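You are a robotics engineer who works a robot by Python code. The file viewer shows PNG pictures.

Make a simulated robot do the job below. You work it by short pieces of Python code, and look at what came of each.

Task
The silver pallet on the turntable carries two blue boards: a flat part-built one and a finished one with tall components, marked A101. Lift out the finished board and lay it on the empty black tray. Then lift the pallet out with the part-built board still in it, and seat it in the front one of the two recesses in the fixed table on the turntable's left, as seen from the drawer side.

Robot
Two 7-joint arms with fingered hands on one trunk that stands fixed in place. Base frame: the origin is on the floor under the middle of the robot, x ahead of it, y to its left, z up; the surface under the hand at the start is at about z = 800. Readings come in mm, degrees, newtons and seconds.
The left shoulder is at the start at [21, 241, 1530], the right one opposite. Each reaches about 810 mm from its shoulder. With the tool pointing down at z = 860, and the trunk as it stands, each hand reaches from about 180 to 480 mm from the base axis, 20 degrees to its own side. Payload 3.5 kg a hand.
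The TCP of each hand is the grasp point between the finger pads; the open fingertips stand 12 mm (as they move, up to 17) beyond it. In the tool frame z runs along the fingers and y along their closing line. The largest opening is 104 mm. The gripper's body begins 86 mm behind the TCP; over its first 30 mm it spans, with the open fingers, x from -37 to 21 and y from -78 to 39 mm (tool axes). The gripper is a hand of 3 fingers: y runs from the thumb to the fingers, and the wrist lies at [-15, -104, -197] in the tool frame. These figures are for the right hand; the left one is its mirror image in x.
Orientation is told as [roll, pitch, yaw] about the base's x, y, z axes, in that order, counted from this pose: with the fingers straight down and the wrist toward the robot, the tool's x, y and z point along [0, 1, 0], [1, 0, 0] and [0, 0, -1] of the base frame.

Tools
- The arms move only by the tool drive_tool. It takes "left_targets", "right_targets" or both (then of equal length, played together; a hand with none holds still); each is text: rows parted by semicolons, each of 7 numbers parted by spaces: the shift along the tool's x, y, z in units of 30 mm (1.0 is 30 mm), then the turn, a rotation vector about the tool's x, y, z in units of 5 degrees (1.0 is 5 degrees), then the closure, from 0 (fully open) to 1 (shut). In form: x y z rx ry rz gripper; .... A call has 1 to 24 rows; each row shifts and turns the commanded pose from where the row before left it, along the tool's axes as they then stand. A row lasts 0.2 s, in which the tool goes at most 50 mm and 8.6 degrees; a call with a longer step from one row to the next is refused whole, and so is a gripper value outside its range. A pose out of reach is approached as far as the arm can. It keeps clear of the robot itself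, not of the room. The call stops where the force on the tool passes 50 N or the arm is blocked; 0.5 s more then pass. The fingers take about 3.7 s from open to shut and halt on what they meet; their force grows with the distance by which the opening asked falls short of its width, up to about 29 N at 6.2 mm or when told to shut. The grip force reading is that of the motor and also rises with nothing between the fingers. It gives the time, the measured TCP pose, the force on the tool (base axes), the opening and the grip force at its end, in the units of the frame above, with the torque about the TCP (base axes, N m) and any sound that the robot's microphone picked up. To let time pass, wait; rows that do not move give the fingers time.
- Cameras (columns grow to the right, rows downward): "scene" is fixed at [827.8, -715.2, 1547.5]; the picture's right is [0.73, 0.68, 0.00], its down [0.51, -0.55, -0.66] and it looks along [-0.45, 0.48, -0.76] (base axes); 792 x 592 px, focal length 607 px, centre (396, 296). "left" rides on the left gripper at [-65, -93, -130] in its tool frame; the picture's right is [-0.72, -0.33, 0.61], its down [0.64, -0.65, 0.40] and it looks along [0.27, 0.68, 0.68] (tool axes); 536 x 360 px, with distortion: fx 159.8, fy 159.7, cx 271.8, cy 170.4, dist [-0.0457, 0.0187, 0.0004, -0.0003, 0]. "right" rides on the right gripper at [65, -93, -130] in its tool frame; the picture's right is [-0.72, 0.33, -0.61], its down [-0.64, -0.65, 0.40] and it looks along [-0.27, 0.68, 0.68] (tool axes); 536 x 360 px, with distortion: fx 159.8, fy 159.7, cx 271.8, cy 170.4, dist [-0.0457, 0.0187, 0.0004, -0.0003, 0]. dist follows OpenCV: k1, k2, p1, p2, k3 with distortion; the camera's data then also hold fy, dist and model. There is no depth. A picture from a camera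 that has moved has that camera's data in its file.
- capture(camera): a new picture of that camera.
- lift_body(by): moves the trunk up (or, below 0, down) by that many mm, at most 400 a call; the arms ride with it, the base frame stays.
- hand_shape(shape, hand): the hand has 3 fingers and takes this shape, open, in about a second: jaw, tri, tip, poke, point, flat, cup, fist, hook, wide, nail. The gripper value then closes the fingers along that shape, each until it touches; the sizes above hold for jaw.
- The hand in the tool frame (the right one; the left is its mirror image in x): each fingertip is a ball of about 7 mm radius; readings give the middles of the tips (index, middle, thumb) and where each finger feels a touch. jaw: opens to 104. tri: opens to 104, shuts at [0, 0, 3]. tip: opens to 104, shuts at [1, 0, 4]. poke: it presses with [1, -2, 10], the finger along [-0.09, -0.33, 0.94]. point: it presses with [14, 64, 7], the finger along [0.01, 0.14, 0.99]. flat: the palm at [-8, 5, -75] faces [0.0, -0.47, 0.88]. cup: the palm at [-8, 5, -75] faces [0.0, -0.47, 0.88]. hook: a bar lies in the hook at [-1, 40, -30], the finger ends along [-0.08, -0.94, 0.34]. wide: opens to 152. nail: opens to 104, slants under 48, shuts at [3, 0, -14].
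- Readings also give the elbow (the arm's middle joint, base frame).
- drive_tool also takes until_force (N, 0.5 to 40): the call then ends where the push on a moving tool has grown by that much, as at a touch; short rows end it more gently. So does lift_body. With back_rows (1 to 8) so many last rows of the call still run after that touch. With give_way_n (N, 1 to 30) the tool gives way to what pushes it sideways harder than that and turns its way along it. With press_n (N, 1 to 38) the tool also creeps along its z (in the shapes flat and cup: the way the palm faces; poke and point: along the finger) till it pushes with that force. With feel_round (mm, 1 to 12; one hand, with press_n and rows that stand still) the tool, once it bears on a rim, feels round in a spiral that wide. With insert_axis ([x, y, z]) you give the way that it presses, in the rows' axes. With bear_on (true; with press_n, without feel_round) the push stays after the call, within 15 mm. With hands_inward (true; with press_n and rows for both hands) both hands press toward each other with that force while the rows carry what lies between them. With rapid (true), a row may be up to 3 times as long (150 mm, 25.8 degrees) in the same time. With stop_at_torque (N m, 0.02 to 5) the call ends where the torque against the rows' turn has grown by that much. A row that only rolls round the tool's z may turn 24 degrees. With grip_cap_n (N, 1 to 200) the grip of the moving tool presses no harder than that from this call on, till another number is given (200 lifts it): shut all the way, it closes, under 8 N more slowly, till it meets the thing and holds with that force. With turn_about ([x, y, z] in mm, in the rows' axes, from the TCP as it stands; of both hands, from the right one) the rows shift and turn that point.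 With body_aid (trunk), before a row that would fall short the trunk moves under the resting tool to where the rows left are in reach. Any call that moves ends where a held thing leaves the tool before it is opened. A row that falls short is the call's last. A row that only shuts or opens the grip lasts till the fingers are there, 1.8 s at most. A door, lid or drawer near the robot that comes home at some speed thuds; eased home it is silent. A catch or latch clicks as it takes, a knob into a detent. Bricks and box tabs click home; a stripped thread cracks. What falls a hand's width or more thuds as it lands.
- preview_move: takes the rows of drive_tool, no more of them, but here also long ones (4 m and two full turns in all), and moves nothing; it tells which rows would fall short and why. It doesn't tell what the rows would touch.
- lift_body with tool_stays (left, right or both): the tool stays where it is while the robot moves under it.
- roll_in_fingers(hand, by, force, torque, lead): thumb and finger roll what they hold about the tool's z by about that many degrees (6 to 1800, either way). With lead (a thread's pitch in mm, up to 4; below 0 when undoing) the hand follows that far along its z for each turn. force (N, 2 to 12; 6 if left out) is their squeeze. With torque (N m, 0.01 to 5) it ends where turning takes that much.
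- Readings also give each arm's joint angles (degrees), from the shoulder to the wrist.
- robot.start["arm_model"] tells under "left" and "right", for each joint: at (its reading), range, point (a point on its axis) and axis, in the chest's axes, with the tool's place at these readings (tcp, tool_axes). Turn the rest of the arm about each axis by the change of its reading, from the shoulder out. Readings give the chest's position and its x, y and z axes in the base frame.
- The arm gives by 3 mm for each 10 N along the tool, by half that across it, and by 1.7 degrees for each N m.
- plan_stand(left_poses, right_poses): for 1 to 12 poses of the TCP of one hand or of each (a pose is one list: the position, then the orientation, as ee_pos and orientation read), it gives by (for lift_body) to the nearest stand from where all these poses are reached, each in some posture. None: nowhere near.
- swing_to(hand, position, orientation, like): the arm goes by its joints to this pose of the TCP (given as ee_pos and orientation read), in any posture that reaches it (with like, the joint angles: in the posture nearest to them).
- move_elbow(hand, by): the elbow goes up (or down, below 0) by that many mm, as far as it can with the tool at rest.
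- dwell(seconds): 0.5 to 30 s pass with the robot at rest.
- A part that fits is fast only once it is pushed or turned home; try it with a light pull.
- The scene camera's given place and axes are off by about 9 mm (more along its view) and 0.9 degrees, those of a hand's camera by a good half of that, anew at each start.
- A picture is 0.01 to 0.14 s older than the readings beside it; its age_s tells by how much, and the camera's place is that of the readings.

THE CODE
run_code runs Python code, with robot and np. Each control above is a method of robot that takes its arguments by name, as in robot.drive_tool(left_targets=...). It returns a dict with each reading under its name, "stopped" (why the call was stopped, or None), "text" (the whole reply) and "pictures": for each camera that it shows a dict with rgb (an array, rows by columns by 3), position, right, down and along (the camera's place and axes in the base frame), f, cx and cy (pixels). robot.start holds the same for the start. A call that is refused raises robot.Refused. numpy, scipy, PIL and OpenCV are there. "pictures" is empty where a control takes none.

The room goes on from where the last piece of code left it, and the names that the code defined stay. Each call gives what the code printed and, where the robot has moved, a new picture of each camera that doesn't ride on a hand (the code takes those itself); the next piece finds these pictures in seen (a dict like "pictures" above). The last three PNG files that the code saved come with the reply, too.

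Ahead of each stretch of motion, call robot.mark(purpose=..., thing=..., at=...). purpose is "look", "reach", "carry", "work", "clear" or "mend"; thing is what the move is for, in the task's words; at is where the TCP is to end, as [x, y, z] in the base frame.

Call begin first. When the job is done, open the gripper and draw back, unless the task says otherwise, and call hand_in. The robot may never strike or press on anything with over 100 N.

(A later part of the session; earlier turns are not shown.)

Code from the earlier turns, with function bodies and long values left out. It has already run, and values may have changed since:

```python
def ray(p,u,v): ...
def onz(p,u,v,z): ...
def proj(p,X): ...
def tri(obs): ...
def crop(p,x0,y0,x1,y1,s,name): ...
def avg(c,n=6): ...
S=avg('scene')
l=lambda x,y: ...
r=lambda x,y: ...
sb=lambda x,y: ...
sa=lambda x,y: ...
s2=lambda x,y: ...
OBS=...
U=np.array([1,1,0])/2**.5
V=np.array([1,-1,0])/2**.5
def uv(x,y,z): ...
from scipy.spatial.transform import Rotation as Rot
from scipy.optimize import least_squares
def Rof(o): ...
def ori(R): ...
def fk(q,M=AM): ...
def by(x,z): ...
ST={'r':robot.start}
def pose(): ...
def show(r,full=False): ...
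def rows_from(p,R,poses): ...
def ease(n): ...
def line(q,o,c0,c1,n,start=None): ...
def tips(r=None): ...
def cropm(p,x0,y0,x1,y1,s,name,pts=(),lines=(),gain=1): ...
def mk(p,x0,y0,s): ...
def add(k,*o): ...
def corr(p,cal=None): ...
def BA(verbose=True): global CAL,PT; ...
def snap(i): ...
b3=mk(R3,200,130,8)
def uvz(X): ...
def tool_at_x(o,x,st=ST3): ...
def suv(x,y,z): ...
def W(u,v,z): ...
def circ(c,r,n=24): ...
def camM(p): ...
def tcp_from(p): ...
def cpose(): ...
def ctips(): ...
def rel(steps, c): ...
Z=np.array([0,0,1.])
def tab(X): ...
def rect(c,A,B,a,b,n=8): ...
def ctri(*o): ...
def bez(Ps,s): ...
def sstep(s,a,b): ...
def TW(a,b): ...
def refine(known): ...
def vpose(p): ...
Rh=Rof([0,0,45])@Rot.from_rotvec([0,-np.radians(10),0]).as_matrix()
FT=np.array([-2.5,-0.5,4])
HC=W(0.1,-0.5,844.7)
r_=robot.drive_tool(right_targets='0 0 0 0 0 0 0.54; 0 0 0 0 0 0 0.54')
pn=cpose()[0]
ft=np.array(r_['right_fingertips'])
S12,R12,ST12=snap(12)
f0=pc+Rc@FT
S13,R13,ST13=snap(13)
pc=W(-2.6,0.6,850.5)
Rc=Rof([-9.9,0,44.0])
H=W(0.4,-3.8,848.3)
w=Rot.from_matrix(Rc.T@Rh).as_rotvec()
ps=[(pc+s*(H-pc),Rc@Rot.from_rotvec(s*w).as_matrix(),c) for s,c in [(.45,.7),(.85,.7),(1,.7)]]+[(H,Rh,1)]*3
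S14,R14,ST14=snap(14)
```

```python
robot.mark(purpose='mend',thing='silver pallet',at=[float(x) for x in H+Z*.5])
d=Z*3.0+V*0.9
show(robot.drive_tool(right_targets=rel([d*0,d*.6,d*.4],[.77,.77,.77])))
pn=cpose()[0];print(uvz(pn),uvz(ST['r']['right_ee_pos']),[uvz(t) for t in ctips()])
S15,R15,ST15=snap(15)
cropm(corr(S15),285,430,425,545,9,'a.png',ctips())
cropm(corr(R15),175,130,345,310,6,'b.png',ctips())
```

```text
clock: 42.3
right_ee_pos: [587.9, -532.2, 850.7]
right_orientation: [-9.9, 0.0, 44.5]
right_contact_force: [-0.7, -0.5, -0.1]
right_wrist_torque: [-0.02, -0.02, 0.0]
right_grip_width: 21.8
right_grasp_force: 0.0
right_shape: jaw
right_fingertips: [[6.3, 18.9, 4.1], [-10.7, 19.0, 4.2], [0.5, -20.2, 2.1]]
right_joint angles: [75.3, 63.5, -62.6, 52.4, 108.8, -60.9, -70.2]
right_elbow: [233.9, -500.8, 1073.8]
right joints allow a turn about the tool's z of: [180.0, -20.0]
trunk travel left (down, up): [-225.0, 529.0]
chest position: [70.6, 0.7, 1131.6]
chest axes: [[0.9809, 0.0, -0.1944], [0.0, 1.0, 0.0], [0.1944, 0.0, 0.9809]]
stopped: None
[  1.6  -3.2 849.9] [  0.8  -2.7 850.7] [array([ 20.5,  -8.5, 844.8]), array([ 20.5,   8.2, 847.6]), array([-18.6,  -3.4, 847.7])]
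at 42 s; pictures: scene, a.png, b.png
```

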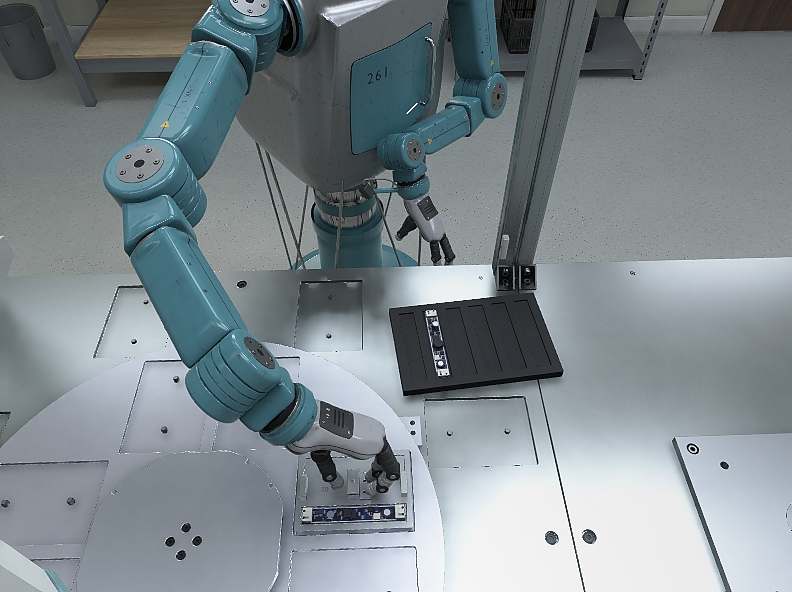

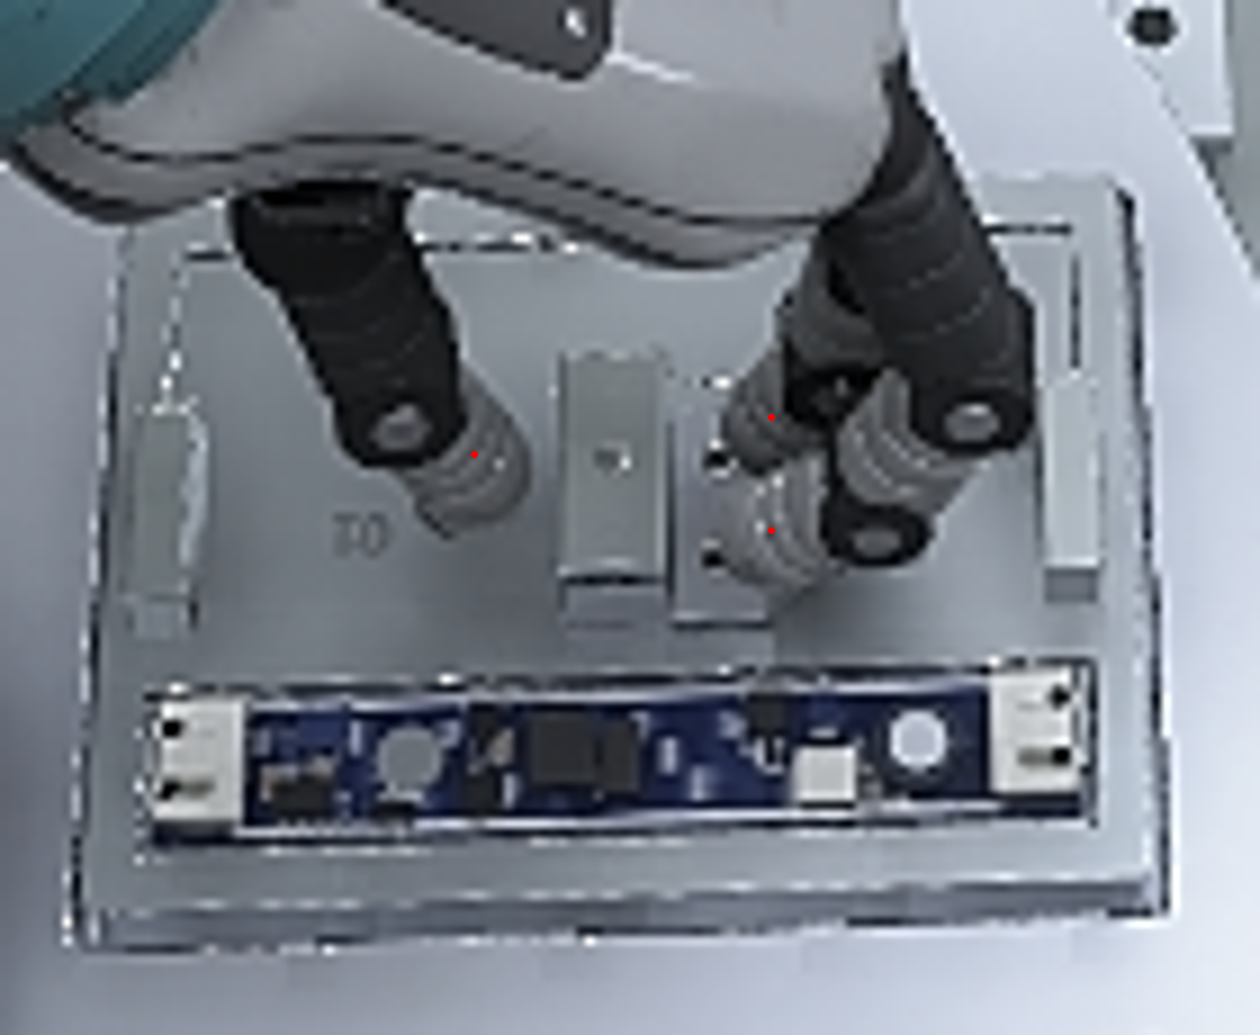

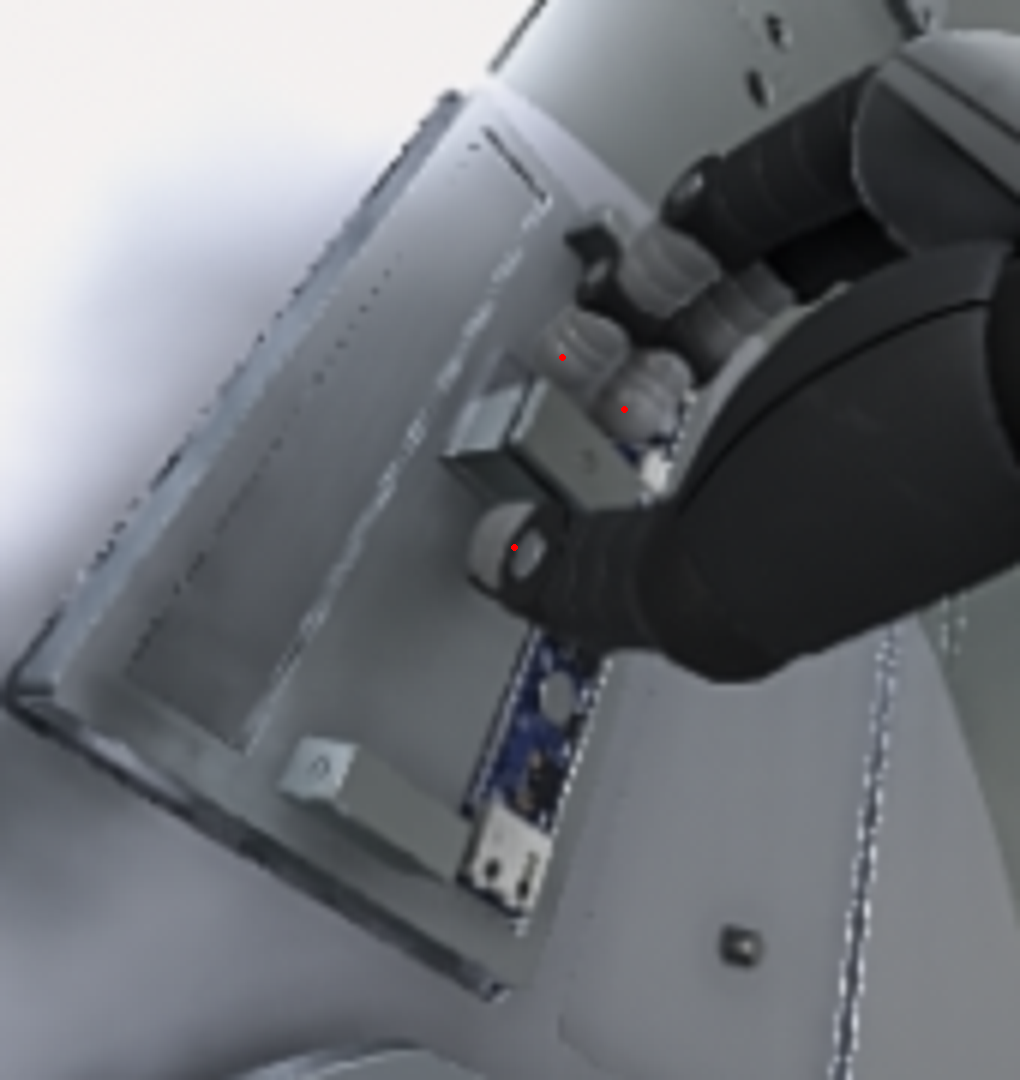

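```python
robot.mark(purpose='reach',thing='silver pallet',at=[float(x) for x in W(1,-3,850)])
show(robot.drive_tool(right_targets='0 0 0 0 0 0 1; 0 0 0 0 0 0 1; 0 0 0 0 0 0 1',grip_cap_n=24))
S16,R16,ST16=snap(16);print(uvz(cpose()[0]),uvz(ST16['right_ee_pos']),[uvz(t) for t in ctips()])
cropm(corr(S16),285,430,425,545,9,'a.png',ctips())
cropm(corr(R16),175,130,345,310,6,'b.png',ctips())
```

```text
clock: 43.9
right_ee_pos: [588.5, -532.2, 849.7]
right_orientation: [-9.9, 0.0, 44.2]
right_contact_force: [1.5, -1.8, 0.1]
right_mean force: [0.2, -0.41, 0.18]
right_wrist_torque: [0.0, -0.02, -0.05]
right_grip_width: 6.2
right_grasp_force: 24.1
right_shape: jaw
right_fingertips: [[8.2, 10.1, 3.6], [-9.8, 9.4, 3.9], [1.2, -12.8, 2.6]]
right_touch: [[7.7, 6.0, 4.5], [-9.6, 6.2, 3.9], [-0.4, -8.7, 3.0]]
right_joint angles: [75.3, 63.5, -62.6, 52.3, 108.8, -60.8, -70.2]
right_elbow: [233.9, -500.8, 1073.8]
right joints allow a turn about the tool's z of: [180.0, -20.0]
trunk travel left (down, up): [-225.0, 529.0]
chest position: [70.7, 0.5, 1131.6]
chest axes: [[0.9809, 0.0, -0.1945], [0.0, 1.0, 0.0002], [0.1945, -0.0002, 0.9809]]
stopped: None
[  0.6  -3.8 849.4] [  1.2  -2.3 849.7] [array([ 10.8, -11.2, 844.4]), array([  9.9,   6.6, 847.2]), array([-12.2,  -4.6, 846.6])]
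at 44 s; pictures: scene, a.png, b.png
```

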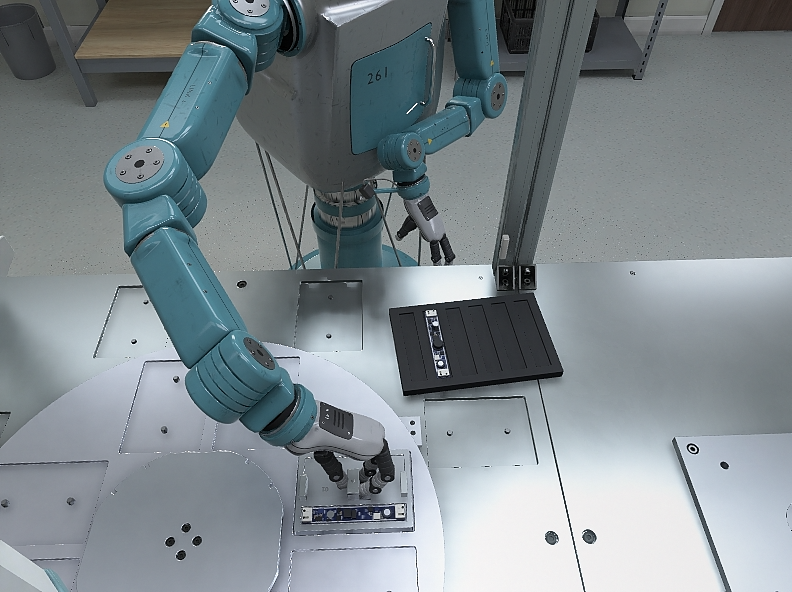

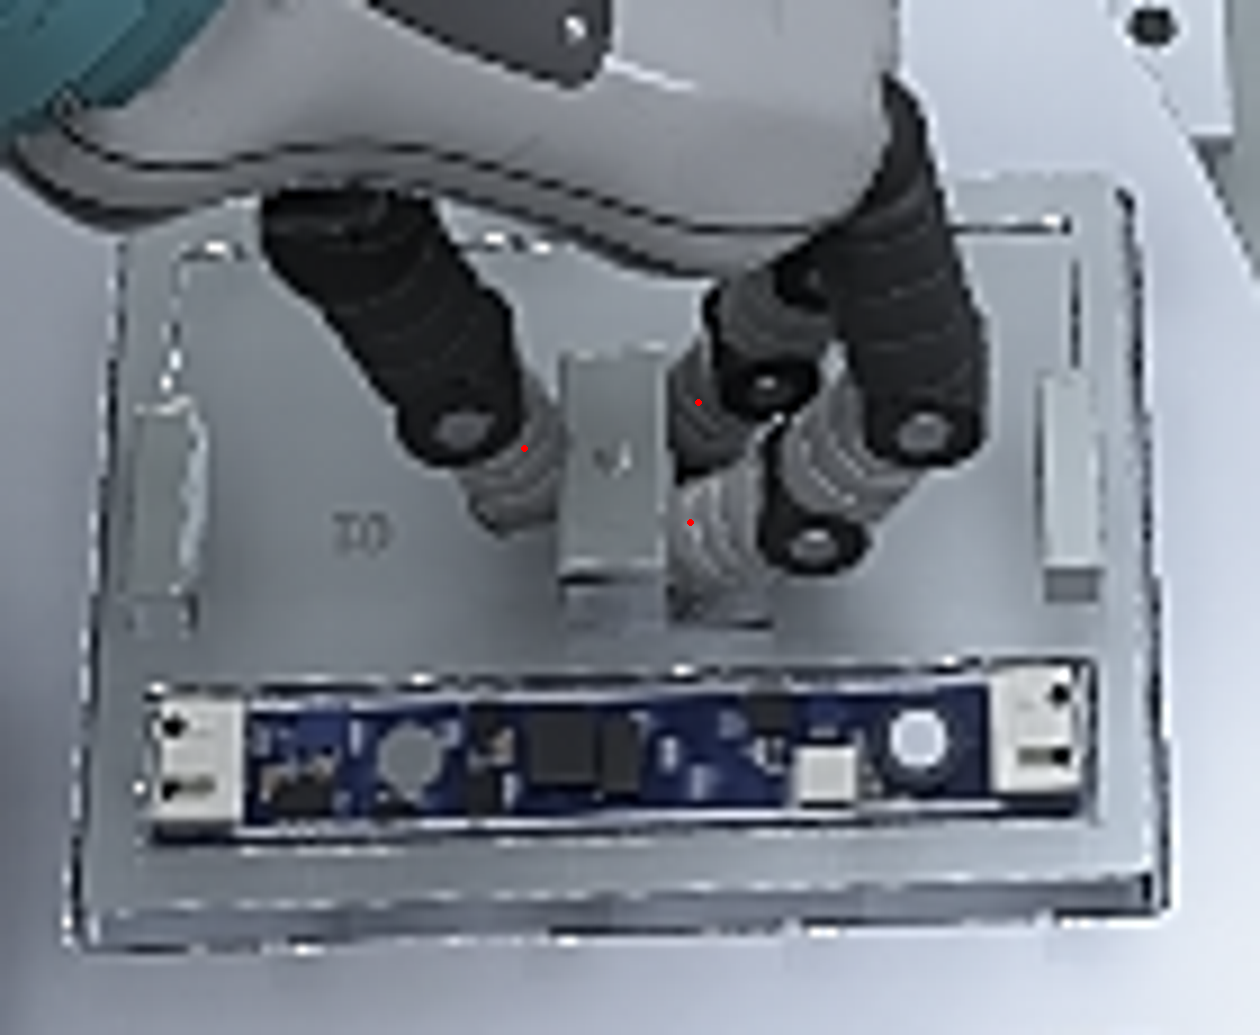

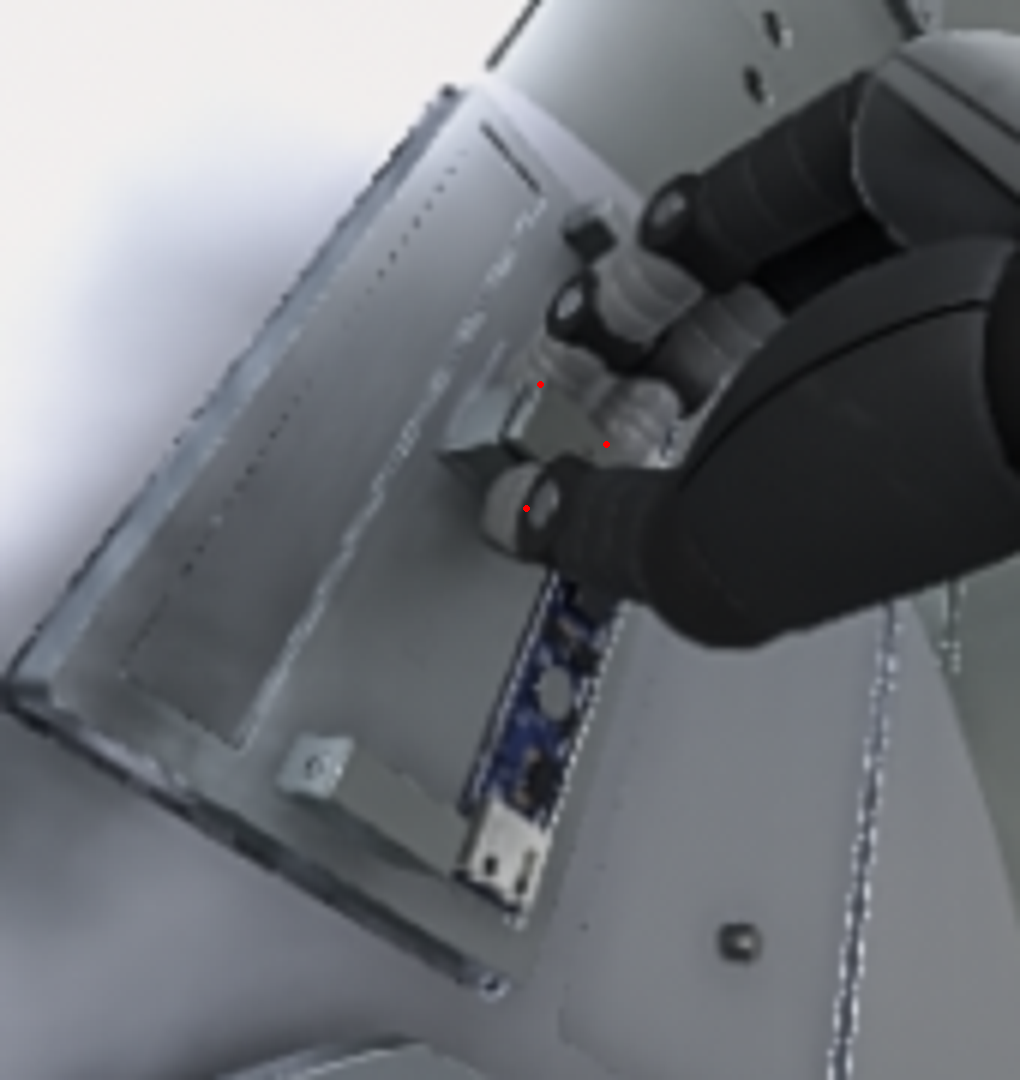

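```python
robot.mark(purpose='carry',thing='silver pallet with the part-built board',at=[float(x) for x in W(166,-91.5,828)])
show(robot.drive_tool(right_targets=rel([Z*a for a in (1.5,2,2.5,3,4,4.5,4.5)],1),until_force=15))
S17,R17,ST17=snap(17);print(uvz(cpose()[0]),uvz(ST17['right_ee_pos']),[uvz(t) for t in ctips()])
cropm(corr(S17),285,430,425,545,9,'a.png',ctips())
cropm(corr(R17),175,130,345,310,6,'b.png',ctips())
```

```text
clock: 45.8
right_ee_pos: [589.0, -530.8, 872.7]
right_orientation: [-9.8, 0.0, 44.4]
right_contact_force: [-0.2, -0.4, -3.5]
right_wrist_torque: [0.02, 0.04, 0.03]
right_grip_width: 6.1
right_grasp_force: 24.0
right_shape: jaw
right_fingertips: [[9.3, 8.9, 4.2], [-10.5, 10.9, 4.1], [1.2, -12.8, 2.6]]
right_touch: [[8.2, 5.6, 4.4], [-10.9, 7.2, 3.9], [1.1, -8.1, 2.3]]
right_joint angles: [77.8, 64.3, -62.1, 53.8, 107.1, -63.4, -67.9]
right_elbow: [235.4, -505.9, 1077.3]
right joints allow a turn about the tool's z of: [180.0, -20.0]
trunk travel left (down, up): [-225.0, 529.0]
chest position: [70.9, 0.4, 1131.6]
chest axes: [[0.9809, 0.0, -0.1947], [0.0, 1.0, 0.0003], [0.1947, -0.0003, 0.9809]]
stopped: None
[  2.5  -3.7 872.3] [  2.6  -2.9 872.7] [array([ 11.5, -12.1, 866.6]), array([ 13.3,   7.4, 870.1]), array([-10.3,  -4.5, 869.5])]
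at 46 s; pictures: scene, a.png, b.png
```

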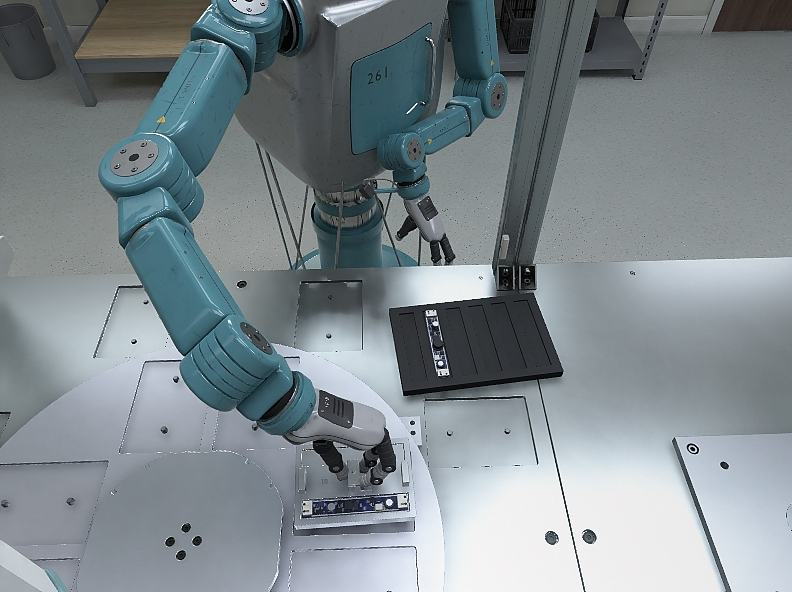

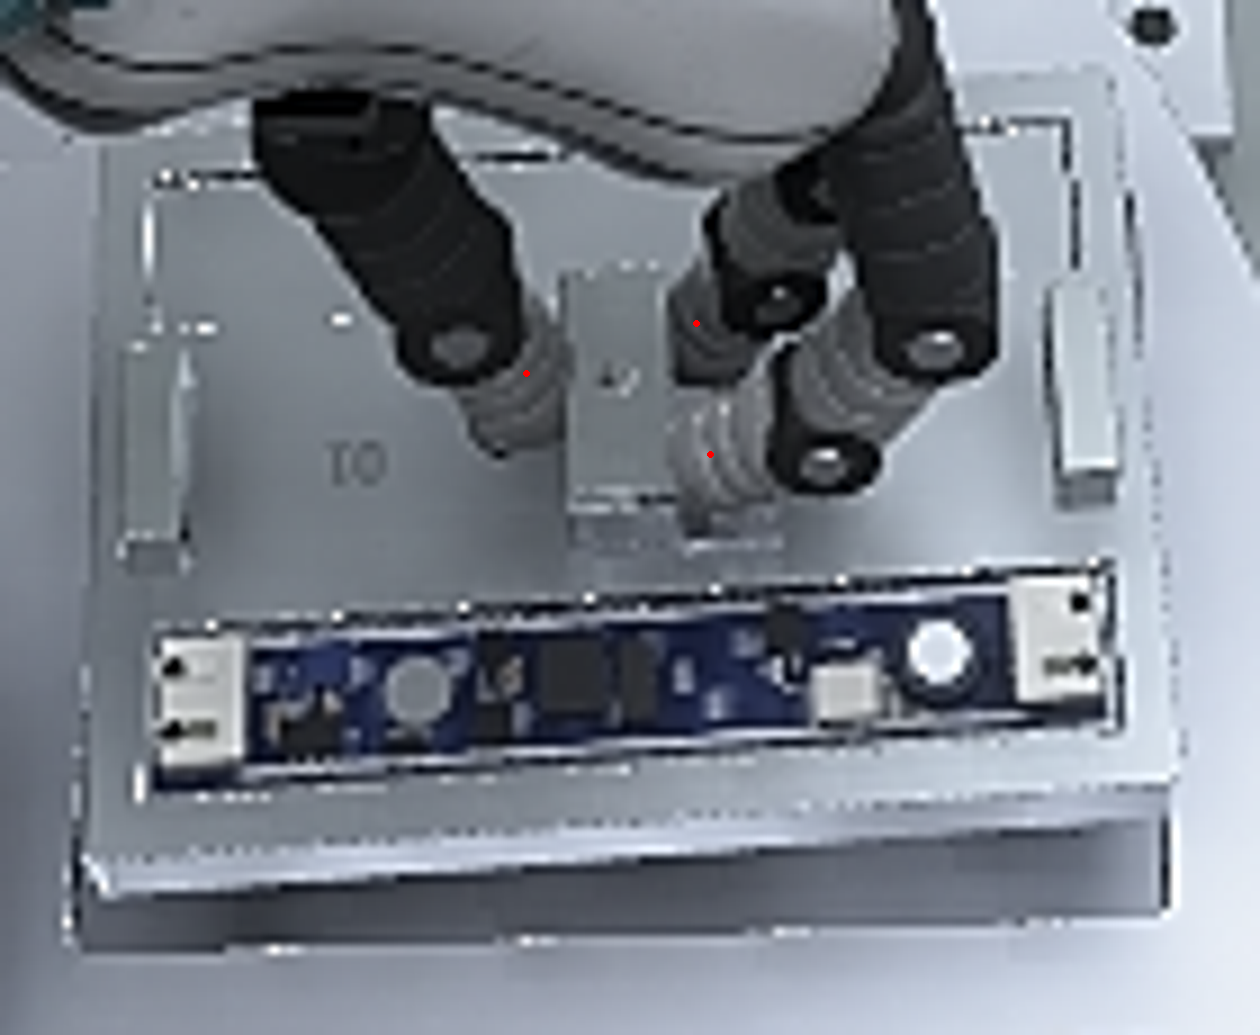

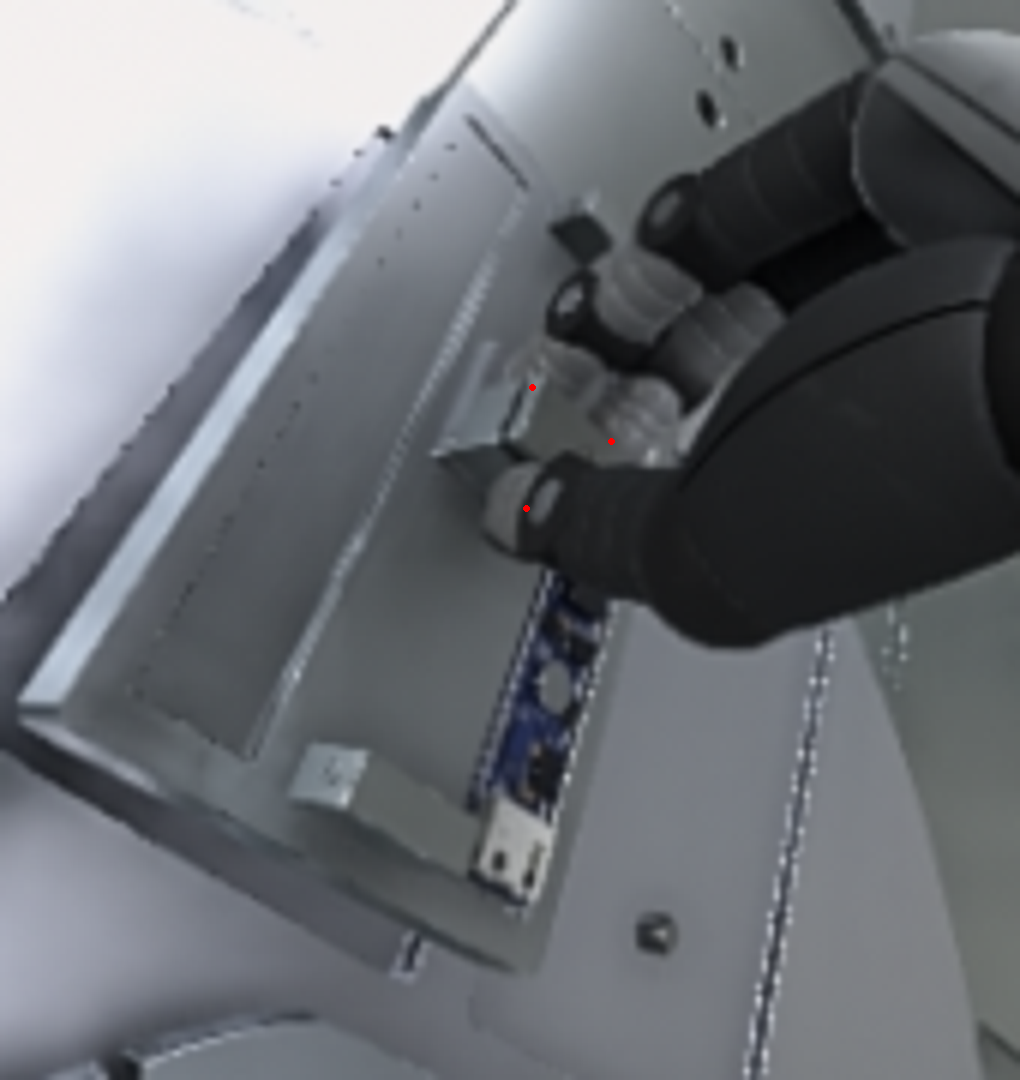

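```python
a16=mk(S16,285,430,9);b16=mk(R16,175,130,6);a17=mk(S17,285,430,9);b17=mk(R17,175,130,6);b13=mk(R13,195,140,7);b15=mk(R15,175,130,6);b12=mk(R12,180,130,7)
add('g1',sa(192,707),b13(430,904),b15(492,868));add('g2',sa(190,777),b13(465,925),b15(523,887))
add('hand',b13(540,433),b15(589,461));add('pad',b15(557,696))
add('pk2',sa(1193,152),b13(417,50),b15(483,126),b12(133,531))
add('np',b3(955,1150),b13(720,998),b15(739,946),b16(739,942),b17(655,933))
add('b1',b15(757,88),b16(753,84),b17(707,109));add('b2',b15(775,30),b16(772,26),b17(729,51))
BA(False)
for k in ['g1','g2','hand','pad','pk1','pk2','f1','f2','fcap','np','pinA','pinB','rc1','rc2','rc3']:print(k,uvz(PT[k]),[np.round(proj(corr(p),PT[k])[0]-[u,v],1).tolist() for p,u,v in OBS[k]])
PC=W(0,-0.5,829.5)   # pallet top centre in nest
BUV=np.array([U,V,Z]).T
def fitpal(obs,x0=None,prior=None):
    def T(x): return Rot.from_rotvec(np.radians(BUV@x[3:])).as_matrix(),PC+BUV@x[:3]
    cp={id(o[0]):corr(o[0]) for k,o in obs}
    def res(x):
        R,c=T(x)
        return np.concatenate([proj(cp[id(o[0])],c+R@(PT[k]-PC))[0]-o[1:] for k,o in obs])
    s=least_squares(res,np.zeros(6) if x0 is None else np.array(x0,float))
    print('pallet shift uvz',s.x[:3],'rot about U,V,Z',s.x[3:].round(2).tolist(),'sd',(.25*np.sqrt(np.diag(np.linalg.inv(s.jac.T@s.jac)))).round(2).tolist());print(s.fun.round(1).tolist())
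    return T(s.x)
fitpal([('g1',a16(172,726)),('g1',b16(490,863)),('g2',a16(171,788)),('g2',b16(522,885)),('pk1',a16(181,254)),('pk1',b16(117,673)),('pk2',a16(1072,224)),('pk2',b16(481,121)),('f1',a16(1060,693)),('f2',a16(1060,755)),('fcap',a16(919,738)),('pad',a16(410,757)),('pad',b16(555,690)),('hand',a16(614,458))])
RP17,CP17=fitpal([('g1',a17(173,666)),('g1',b17(498,859)),('g2',a17(172,730)),('g2',b17(529,877)),('pk1',a17(152,181)),('pk1',b17(129,690)),('pk2',a17(1066,118)),('pk2',b17(466,116)),('f1',a17(1079,602)),('f2',a17(1086,664)),('fcap',a17(939,653)),('pad',a17(417,687)),('pad',b17(556,687)),('hand',a17(619,377))])
cs=corr(S)
zt=PT['rc1'][2];print(zt)
for x,y in [(268,713),(868,697),(951,1108),(294,1128)]:print(uvz(onz(cs,*sb(x,y)[1:],zt)))
zn=PT['tk'][2]
for x,y in [(70,950),(1170,915)]:print(uvz(onz(cs,*a17(x,y)[1:],zn)))
RCn=W(165.4,-88.7,zt)
cropm(cs,400,385,550,480,9,'a.png',[],[rect(RCn,U,V,70.5,50.8)])
cropm(cs,285,440,425,545,10,'b.png',[],[rect(PC,U,V,69,49),rect(W(0,-.5,zn),U,V,70.5,50.8)])
```

```text
cost 49.97283692652369 247
s [-0.59, 10.17, 5.28, -0.39, -0.12, -0.12, 0.05]
l [-0.12, -2.44, -4.18, -0.24, -0.04, -0.12, -0.01]
r [-1.82, -4.38, -1.19, -0.15, 0.44, -0.6, -0.29]
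L0 [-0.0, -0.06, -0.04, -0.02, -0.0, -0.01]
R0 [0.25, -0.03, -0.19, 0.07, 0.03, -0.08]
R10 [0.48, -0.1, -0.18, 0.0, 0.06, -0.0]
R12 [-0.64, -0.09, -0.21, 0.0, -0.06, 0.02]
R13 [-0.3, -0.23, 0.41, 0.04, -0.04, 0.03]
R15 [-0.1, 0.27, -0.03, -0.04, -0.02, 0.0]
R16 [0.37, 0.17, 0.08, -0.06, 0.09, 0.01]
R17 [0.26, 0.29, -0.06, -0.09, 0.06, 0.01]
R2 [-0.4, -0.27, -0.01, 0.05, -0.01, -0.05]
R3 [-0.04, -0.07, 0.21, 0.0, -0.06, 0.02]
g1 [-58.   26.6 835.8] [[-0.1, 0.0], [-0.0, -0.2], [0.0, 0.1]]
g2 [-57.7  34.6 835.5] [[-0.0, 0.0], [0.1, -0.1], [-0.1, 0.1]]
hand [ -0.1  -0.1 853.1] [[0.0, 0.0], [0.2, -0.1], [-0.1, -0.0], [-0.1, -0.1]]
pad [-27.3  30.4 832.4] [[0.0, 0.2], [-0.1, -0.2], [0.4, 0.2], [-0.1, -0.1]]
pk1 [-61.7 -42.2 829.9] [[-0.1, -0.1], [-0.0, -0.1]]
pk2 [ 61.6 -42.4 829.9] [[-0.4, -0.3], [0.1, 0.3], [0.2, 0.2], [-0.4, -0.1]]
f1 [ 57.2  26.3 835.1] [[-0.1, -0.0], [-0.0, -0.0]]
f2 [ 57.1  34.1 835.5] [[-0.1, -0.0], [-0.1, -0.1]]
fcap [ 38.7  31.2 834.9] [[0.0, 0.0], [0.0, 0.0]]
np [-40.6 114.1 823.5] [[0.1, 0.1], [-0.3, -0.0], [0.0, -0.0], [0.1, -0.1], [0.1, 0.1]]
pinA [125.6 -89.4 794.8] [[-0.2, 0.2], [-0.1, -0.2], [-0.2, -0.1], [0.0, -0.4], [-0.2, -0.1]]
pinB [203.7 -89.5 794.8] [[-0.1, 0.1], [-0.2, 0.1], [-0.1, -0.3], [0.1, -0.3], [-0.3, 0.3]]
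rc1 [ 235.  -139.2  799.2] [[-0.2, 0.1], [0.1, -0.2], [0.0, -0.3]]
rc2 [235.3 -38.2 799.2] [[-0.0, -0.1], [-0.1, -0.1], [-0.3, -0.1], [0.2, 0.4]]
rc3 [  95.2 -139.3  799.3] [[0.2, 0.0], [-0.2, 0.2]]
pallet shift uvz [-0.2 -0.5 -0.7] rot about U,V,Z [-0.16, 0.13, 0.29] sd [0.08, 0.1, 0.17, 0.28, 0.2, 0.08]
[-0.0, 0.2, 0.1, 0.3, -0.0, 0.2, -0.1, -0.4, -0.1, 0.1, 0.5, -1.0, -0.6, -0.3, -0.2, 0.7, -0.1, 0.0, 0.0, -0.4, -0.1, -0.2, -0.0, 0.1, -0.1, 0.3, -0.2, -0.0]
pallet shift uvz [ 1.1 -1.8 22.3] rot about U,V,Z [2.07, -1.29, 2.83] sd [0.08, 0.1, 0.16, 0.26, 0.2, 0.08]
[-0.1, 0.2, 0.4, 0.4, 0.2, 0.2, 0.1, -0.0, 0.2, -0.2, -0.0, -0.6, -0.3, -0.0, -0.1, 0.2, -0.0, -0.0, -0.3, -0.3, -0.2, -0.3, 0.0, 0.3, -0.3, -0.2, -0.1, 0.2]
799.2065273443072
[  95.  -140.5  799.2]
[ 235.4 -140.1  799.2]
[235.7 -37.9 799.2]
[ 94.  -38.1 799.2]
[-71.4  49.4 820.5]
[ 70.7  49.7 820.5]
at 46 s; pictures: a.png, b.png
```

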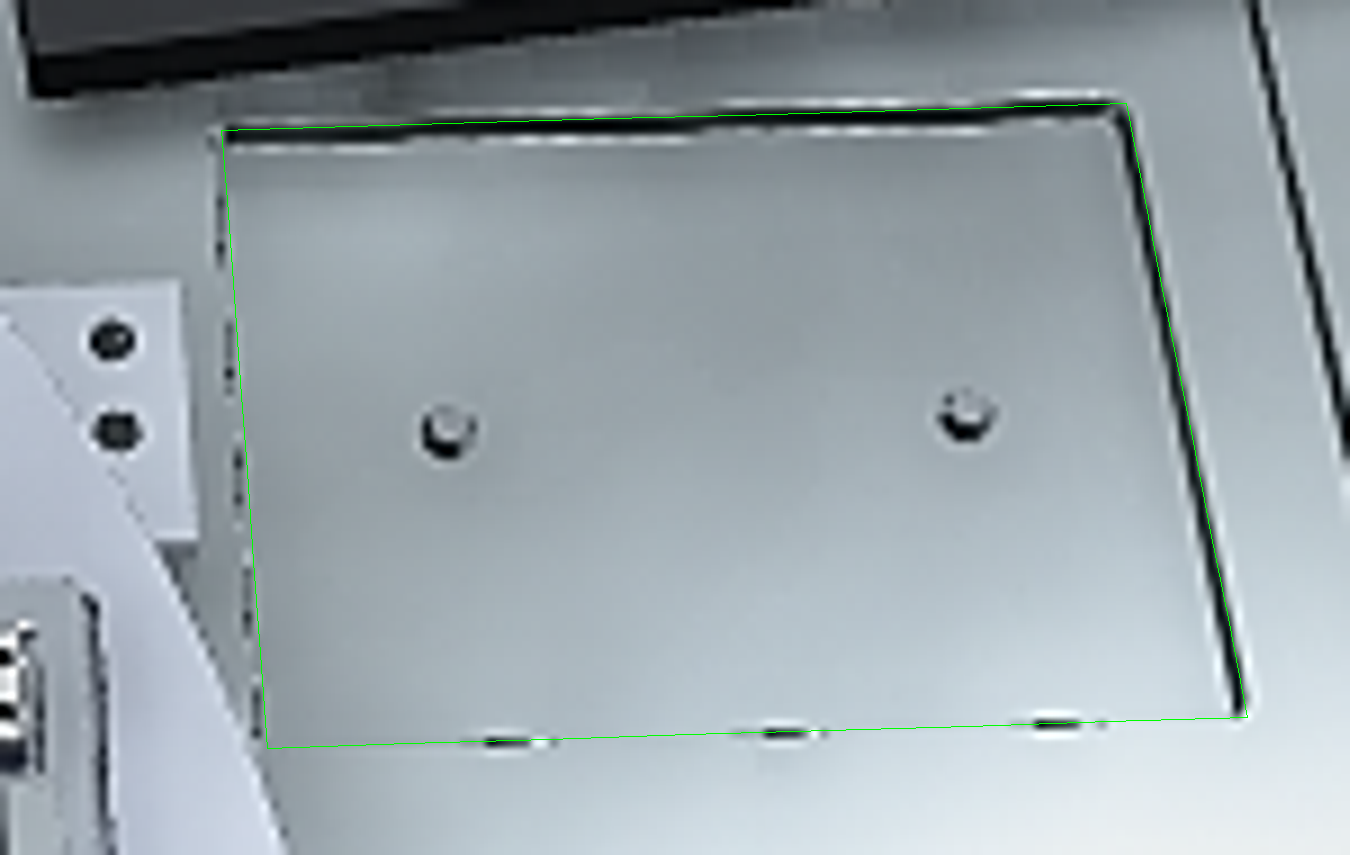

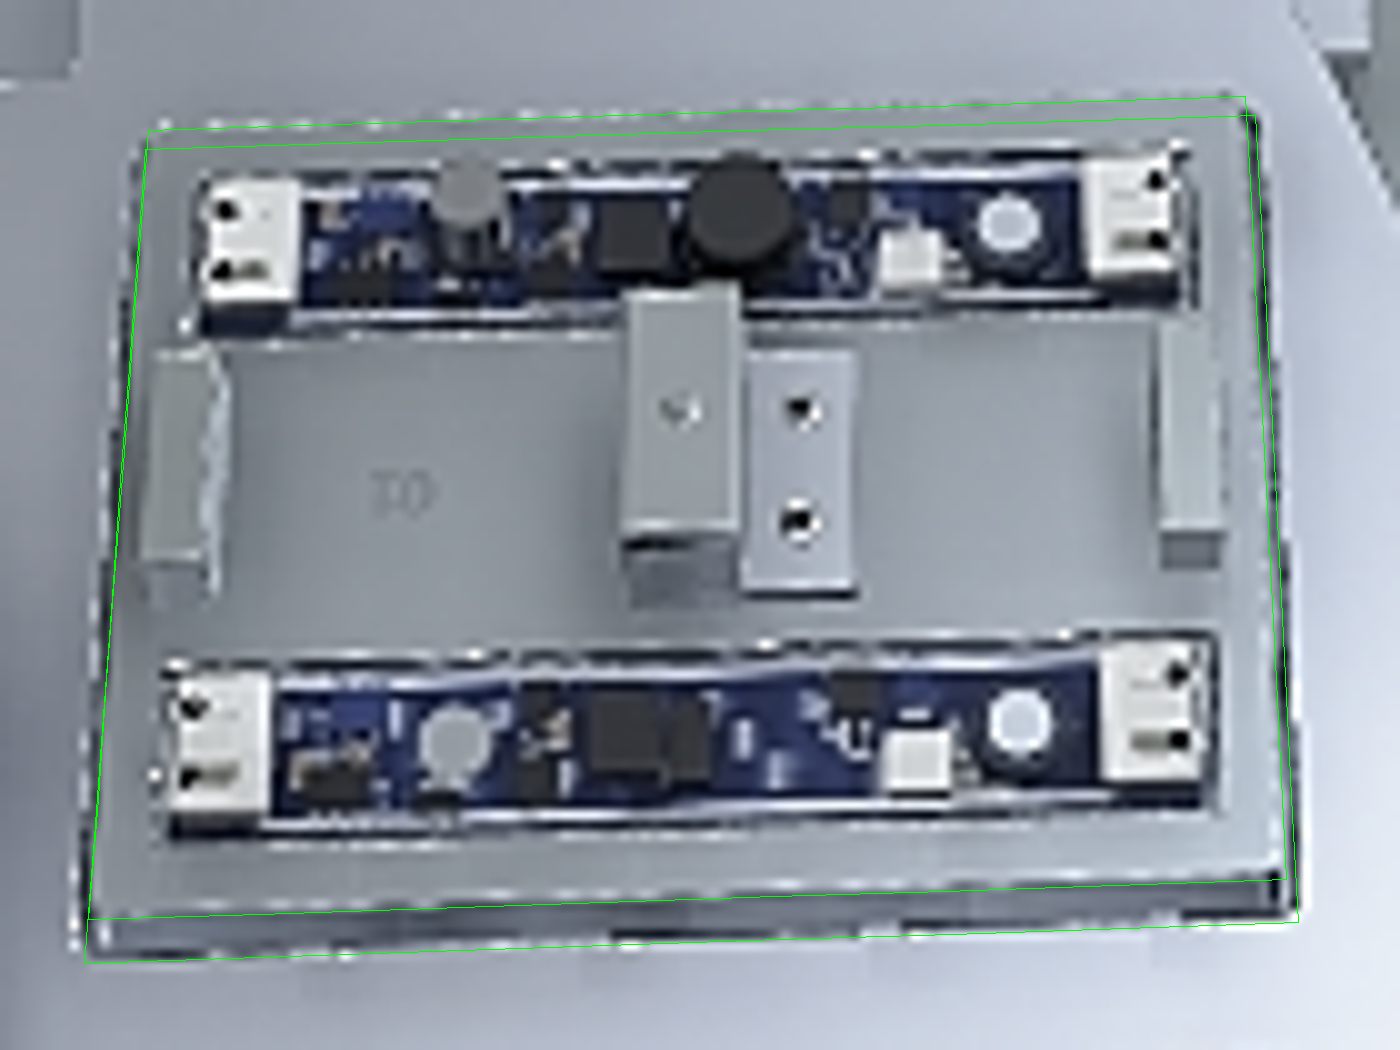

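```python
pc=W(2.5,-3.3,872.4);Rc=Rof([-9.85,0,44.4])
def palpose(c,Rp,c0,Rp0,pc,Rc):
    Q=Rp@Rp0.T;return c+Q@(pc-c0),Q@Rc
CT=PC+BUV@[165.2,-87.9,-9.5]
w=Rot.from_matrix(RP17).as_rotvec();ps=[];log=[]
for s in ease(18):
    c=bez([CP17,CP17+.25*(CT-CP17)*[1,1,0]+Z*6,CT+Z*42,CT+Z*24,CT],s)
    q,Q=palpose(c,Rot.from_rotvec(w*(1-sstep(s,0,.7))).as_matrix(),CP17,RP17,pc,Rc);ps.append((q,Q,1));log.append(BUV.T@(c-CT)+[0,0,-9.5+816])
print(np.array(log))
rows=rows_from(pc,Rc,ps)
pv=robot.preview_move(right_targets=rows)['text'];print(pv)
if pv.startswith('every row'):
    robot.mark(purpose='carry',thing='silver pallet with the part-built board',at=[float(x) for x in ps[-1][0]-Z*13])
    show(robot.drive_tool(right_targets=rows))
    S18,R18,ST18=snap(18);print(uvz(ps[-1][0]),ori(ps[-1][1]),uvz(cpose()[0]),uvz(ST18['right_ee_pos']))
    cropm(corr(S18),410,370,550,480,9,'a.png',ctips())
    cropm(corr(R18),165,120,345,310,6,'b.png',ctips())
    crop(R18,0,0,536,360,3,'c.png')
```

```text
[[-159.8   83.9  838.8]
 [-153.    80.3  839.6]
 [-143.1   75.1  840.5]
 [-130.    68.2  841.4]
 [-114.    59.8  842.2]
 [ -95.8   50.3  842.6]
 [ -76.6   40.2  842.4]
 [ -57.9   30.4  841.5]
 [ -41.    21.5  839.7]
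 [ -26.9   14.1  837. ]
 [ -16.2    8.5  833.5]
 [  -8.7    4.6  829.3]
 [  -4.1    2.2  824.8]
 [  -1.6    0.8  820.2]
 [  -0.5    0.3  815.8]
 [  -0.1    0.   812. ]
 [  -0.     0.   808.8]
 [   0.     0.   806.5]]
every row is in reach
right fingertips at the last pose, as now bent (base frame): [[642.0, -343.0, 834.0], [656.0, -355.0, 838.0], [631.0, -364.0, 836.0]]
clock: 49.8
right_ee_pos: [641.2, -354.5, 839.1]
right_orientation: [-12.1, -1.2, 42.1]
right_contact_force: [0.2, 0.1, -3.8]
right_wrist_torque: [0.01, 0.0, -0.01]
right_grip_width: 5.2
right_grasp_force: 24.1
right_shape: jaw
right_fingertips: [[2.6, 9.7, 3.2], [-11.4, 11.0, 3.9], [-2.4, -12.2, 2.4]]
right_touch: [[1.7, 5.9, 3.5], [-10.5, 5.3, 4.2], [-2.3, -7.8, 2.6]]
right_joint angles: [77.6, 55.1, -70.8, 76.3, 83.8, -47.0, -29.5]
right_elbow: [270.9, -471.9, 1057.8]
right joints allow a turn about the tool's z of: [170.0, -50.0]
trunk travel left (down, up): [-225.0, 529.0]
chest position: [71.1, -0.0, 1130.5]
chest axes: [[0.9807, 0.0001, -0.1955], [0.0, 1.0, 0.0002], [0.1955, -0.0002, 0.9807]]
stopped: None
[166.2 -90.1 840.6] [-11.9  -1.4  41.6] [164.1 -90.2 839. ] [164.2 -90.7 839.1]
at 50 s; pictures: scene, a.png, b.png, c.png
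```

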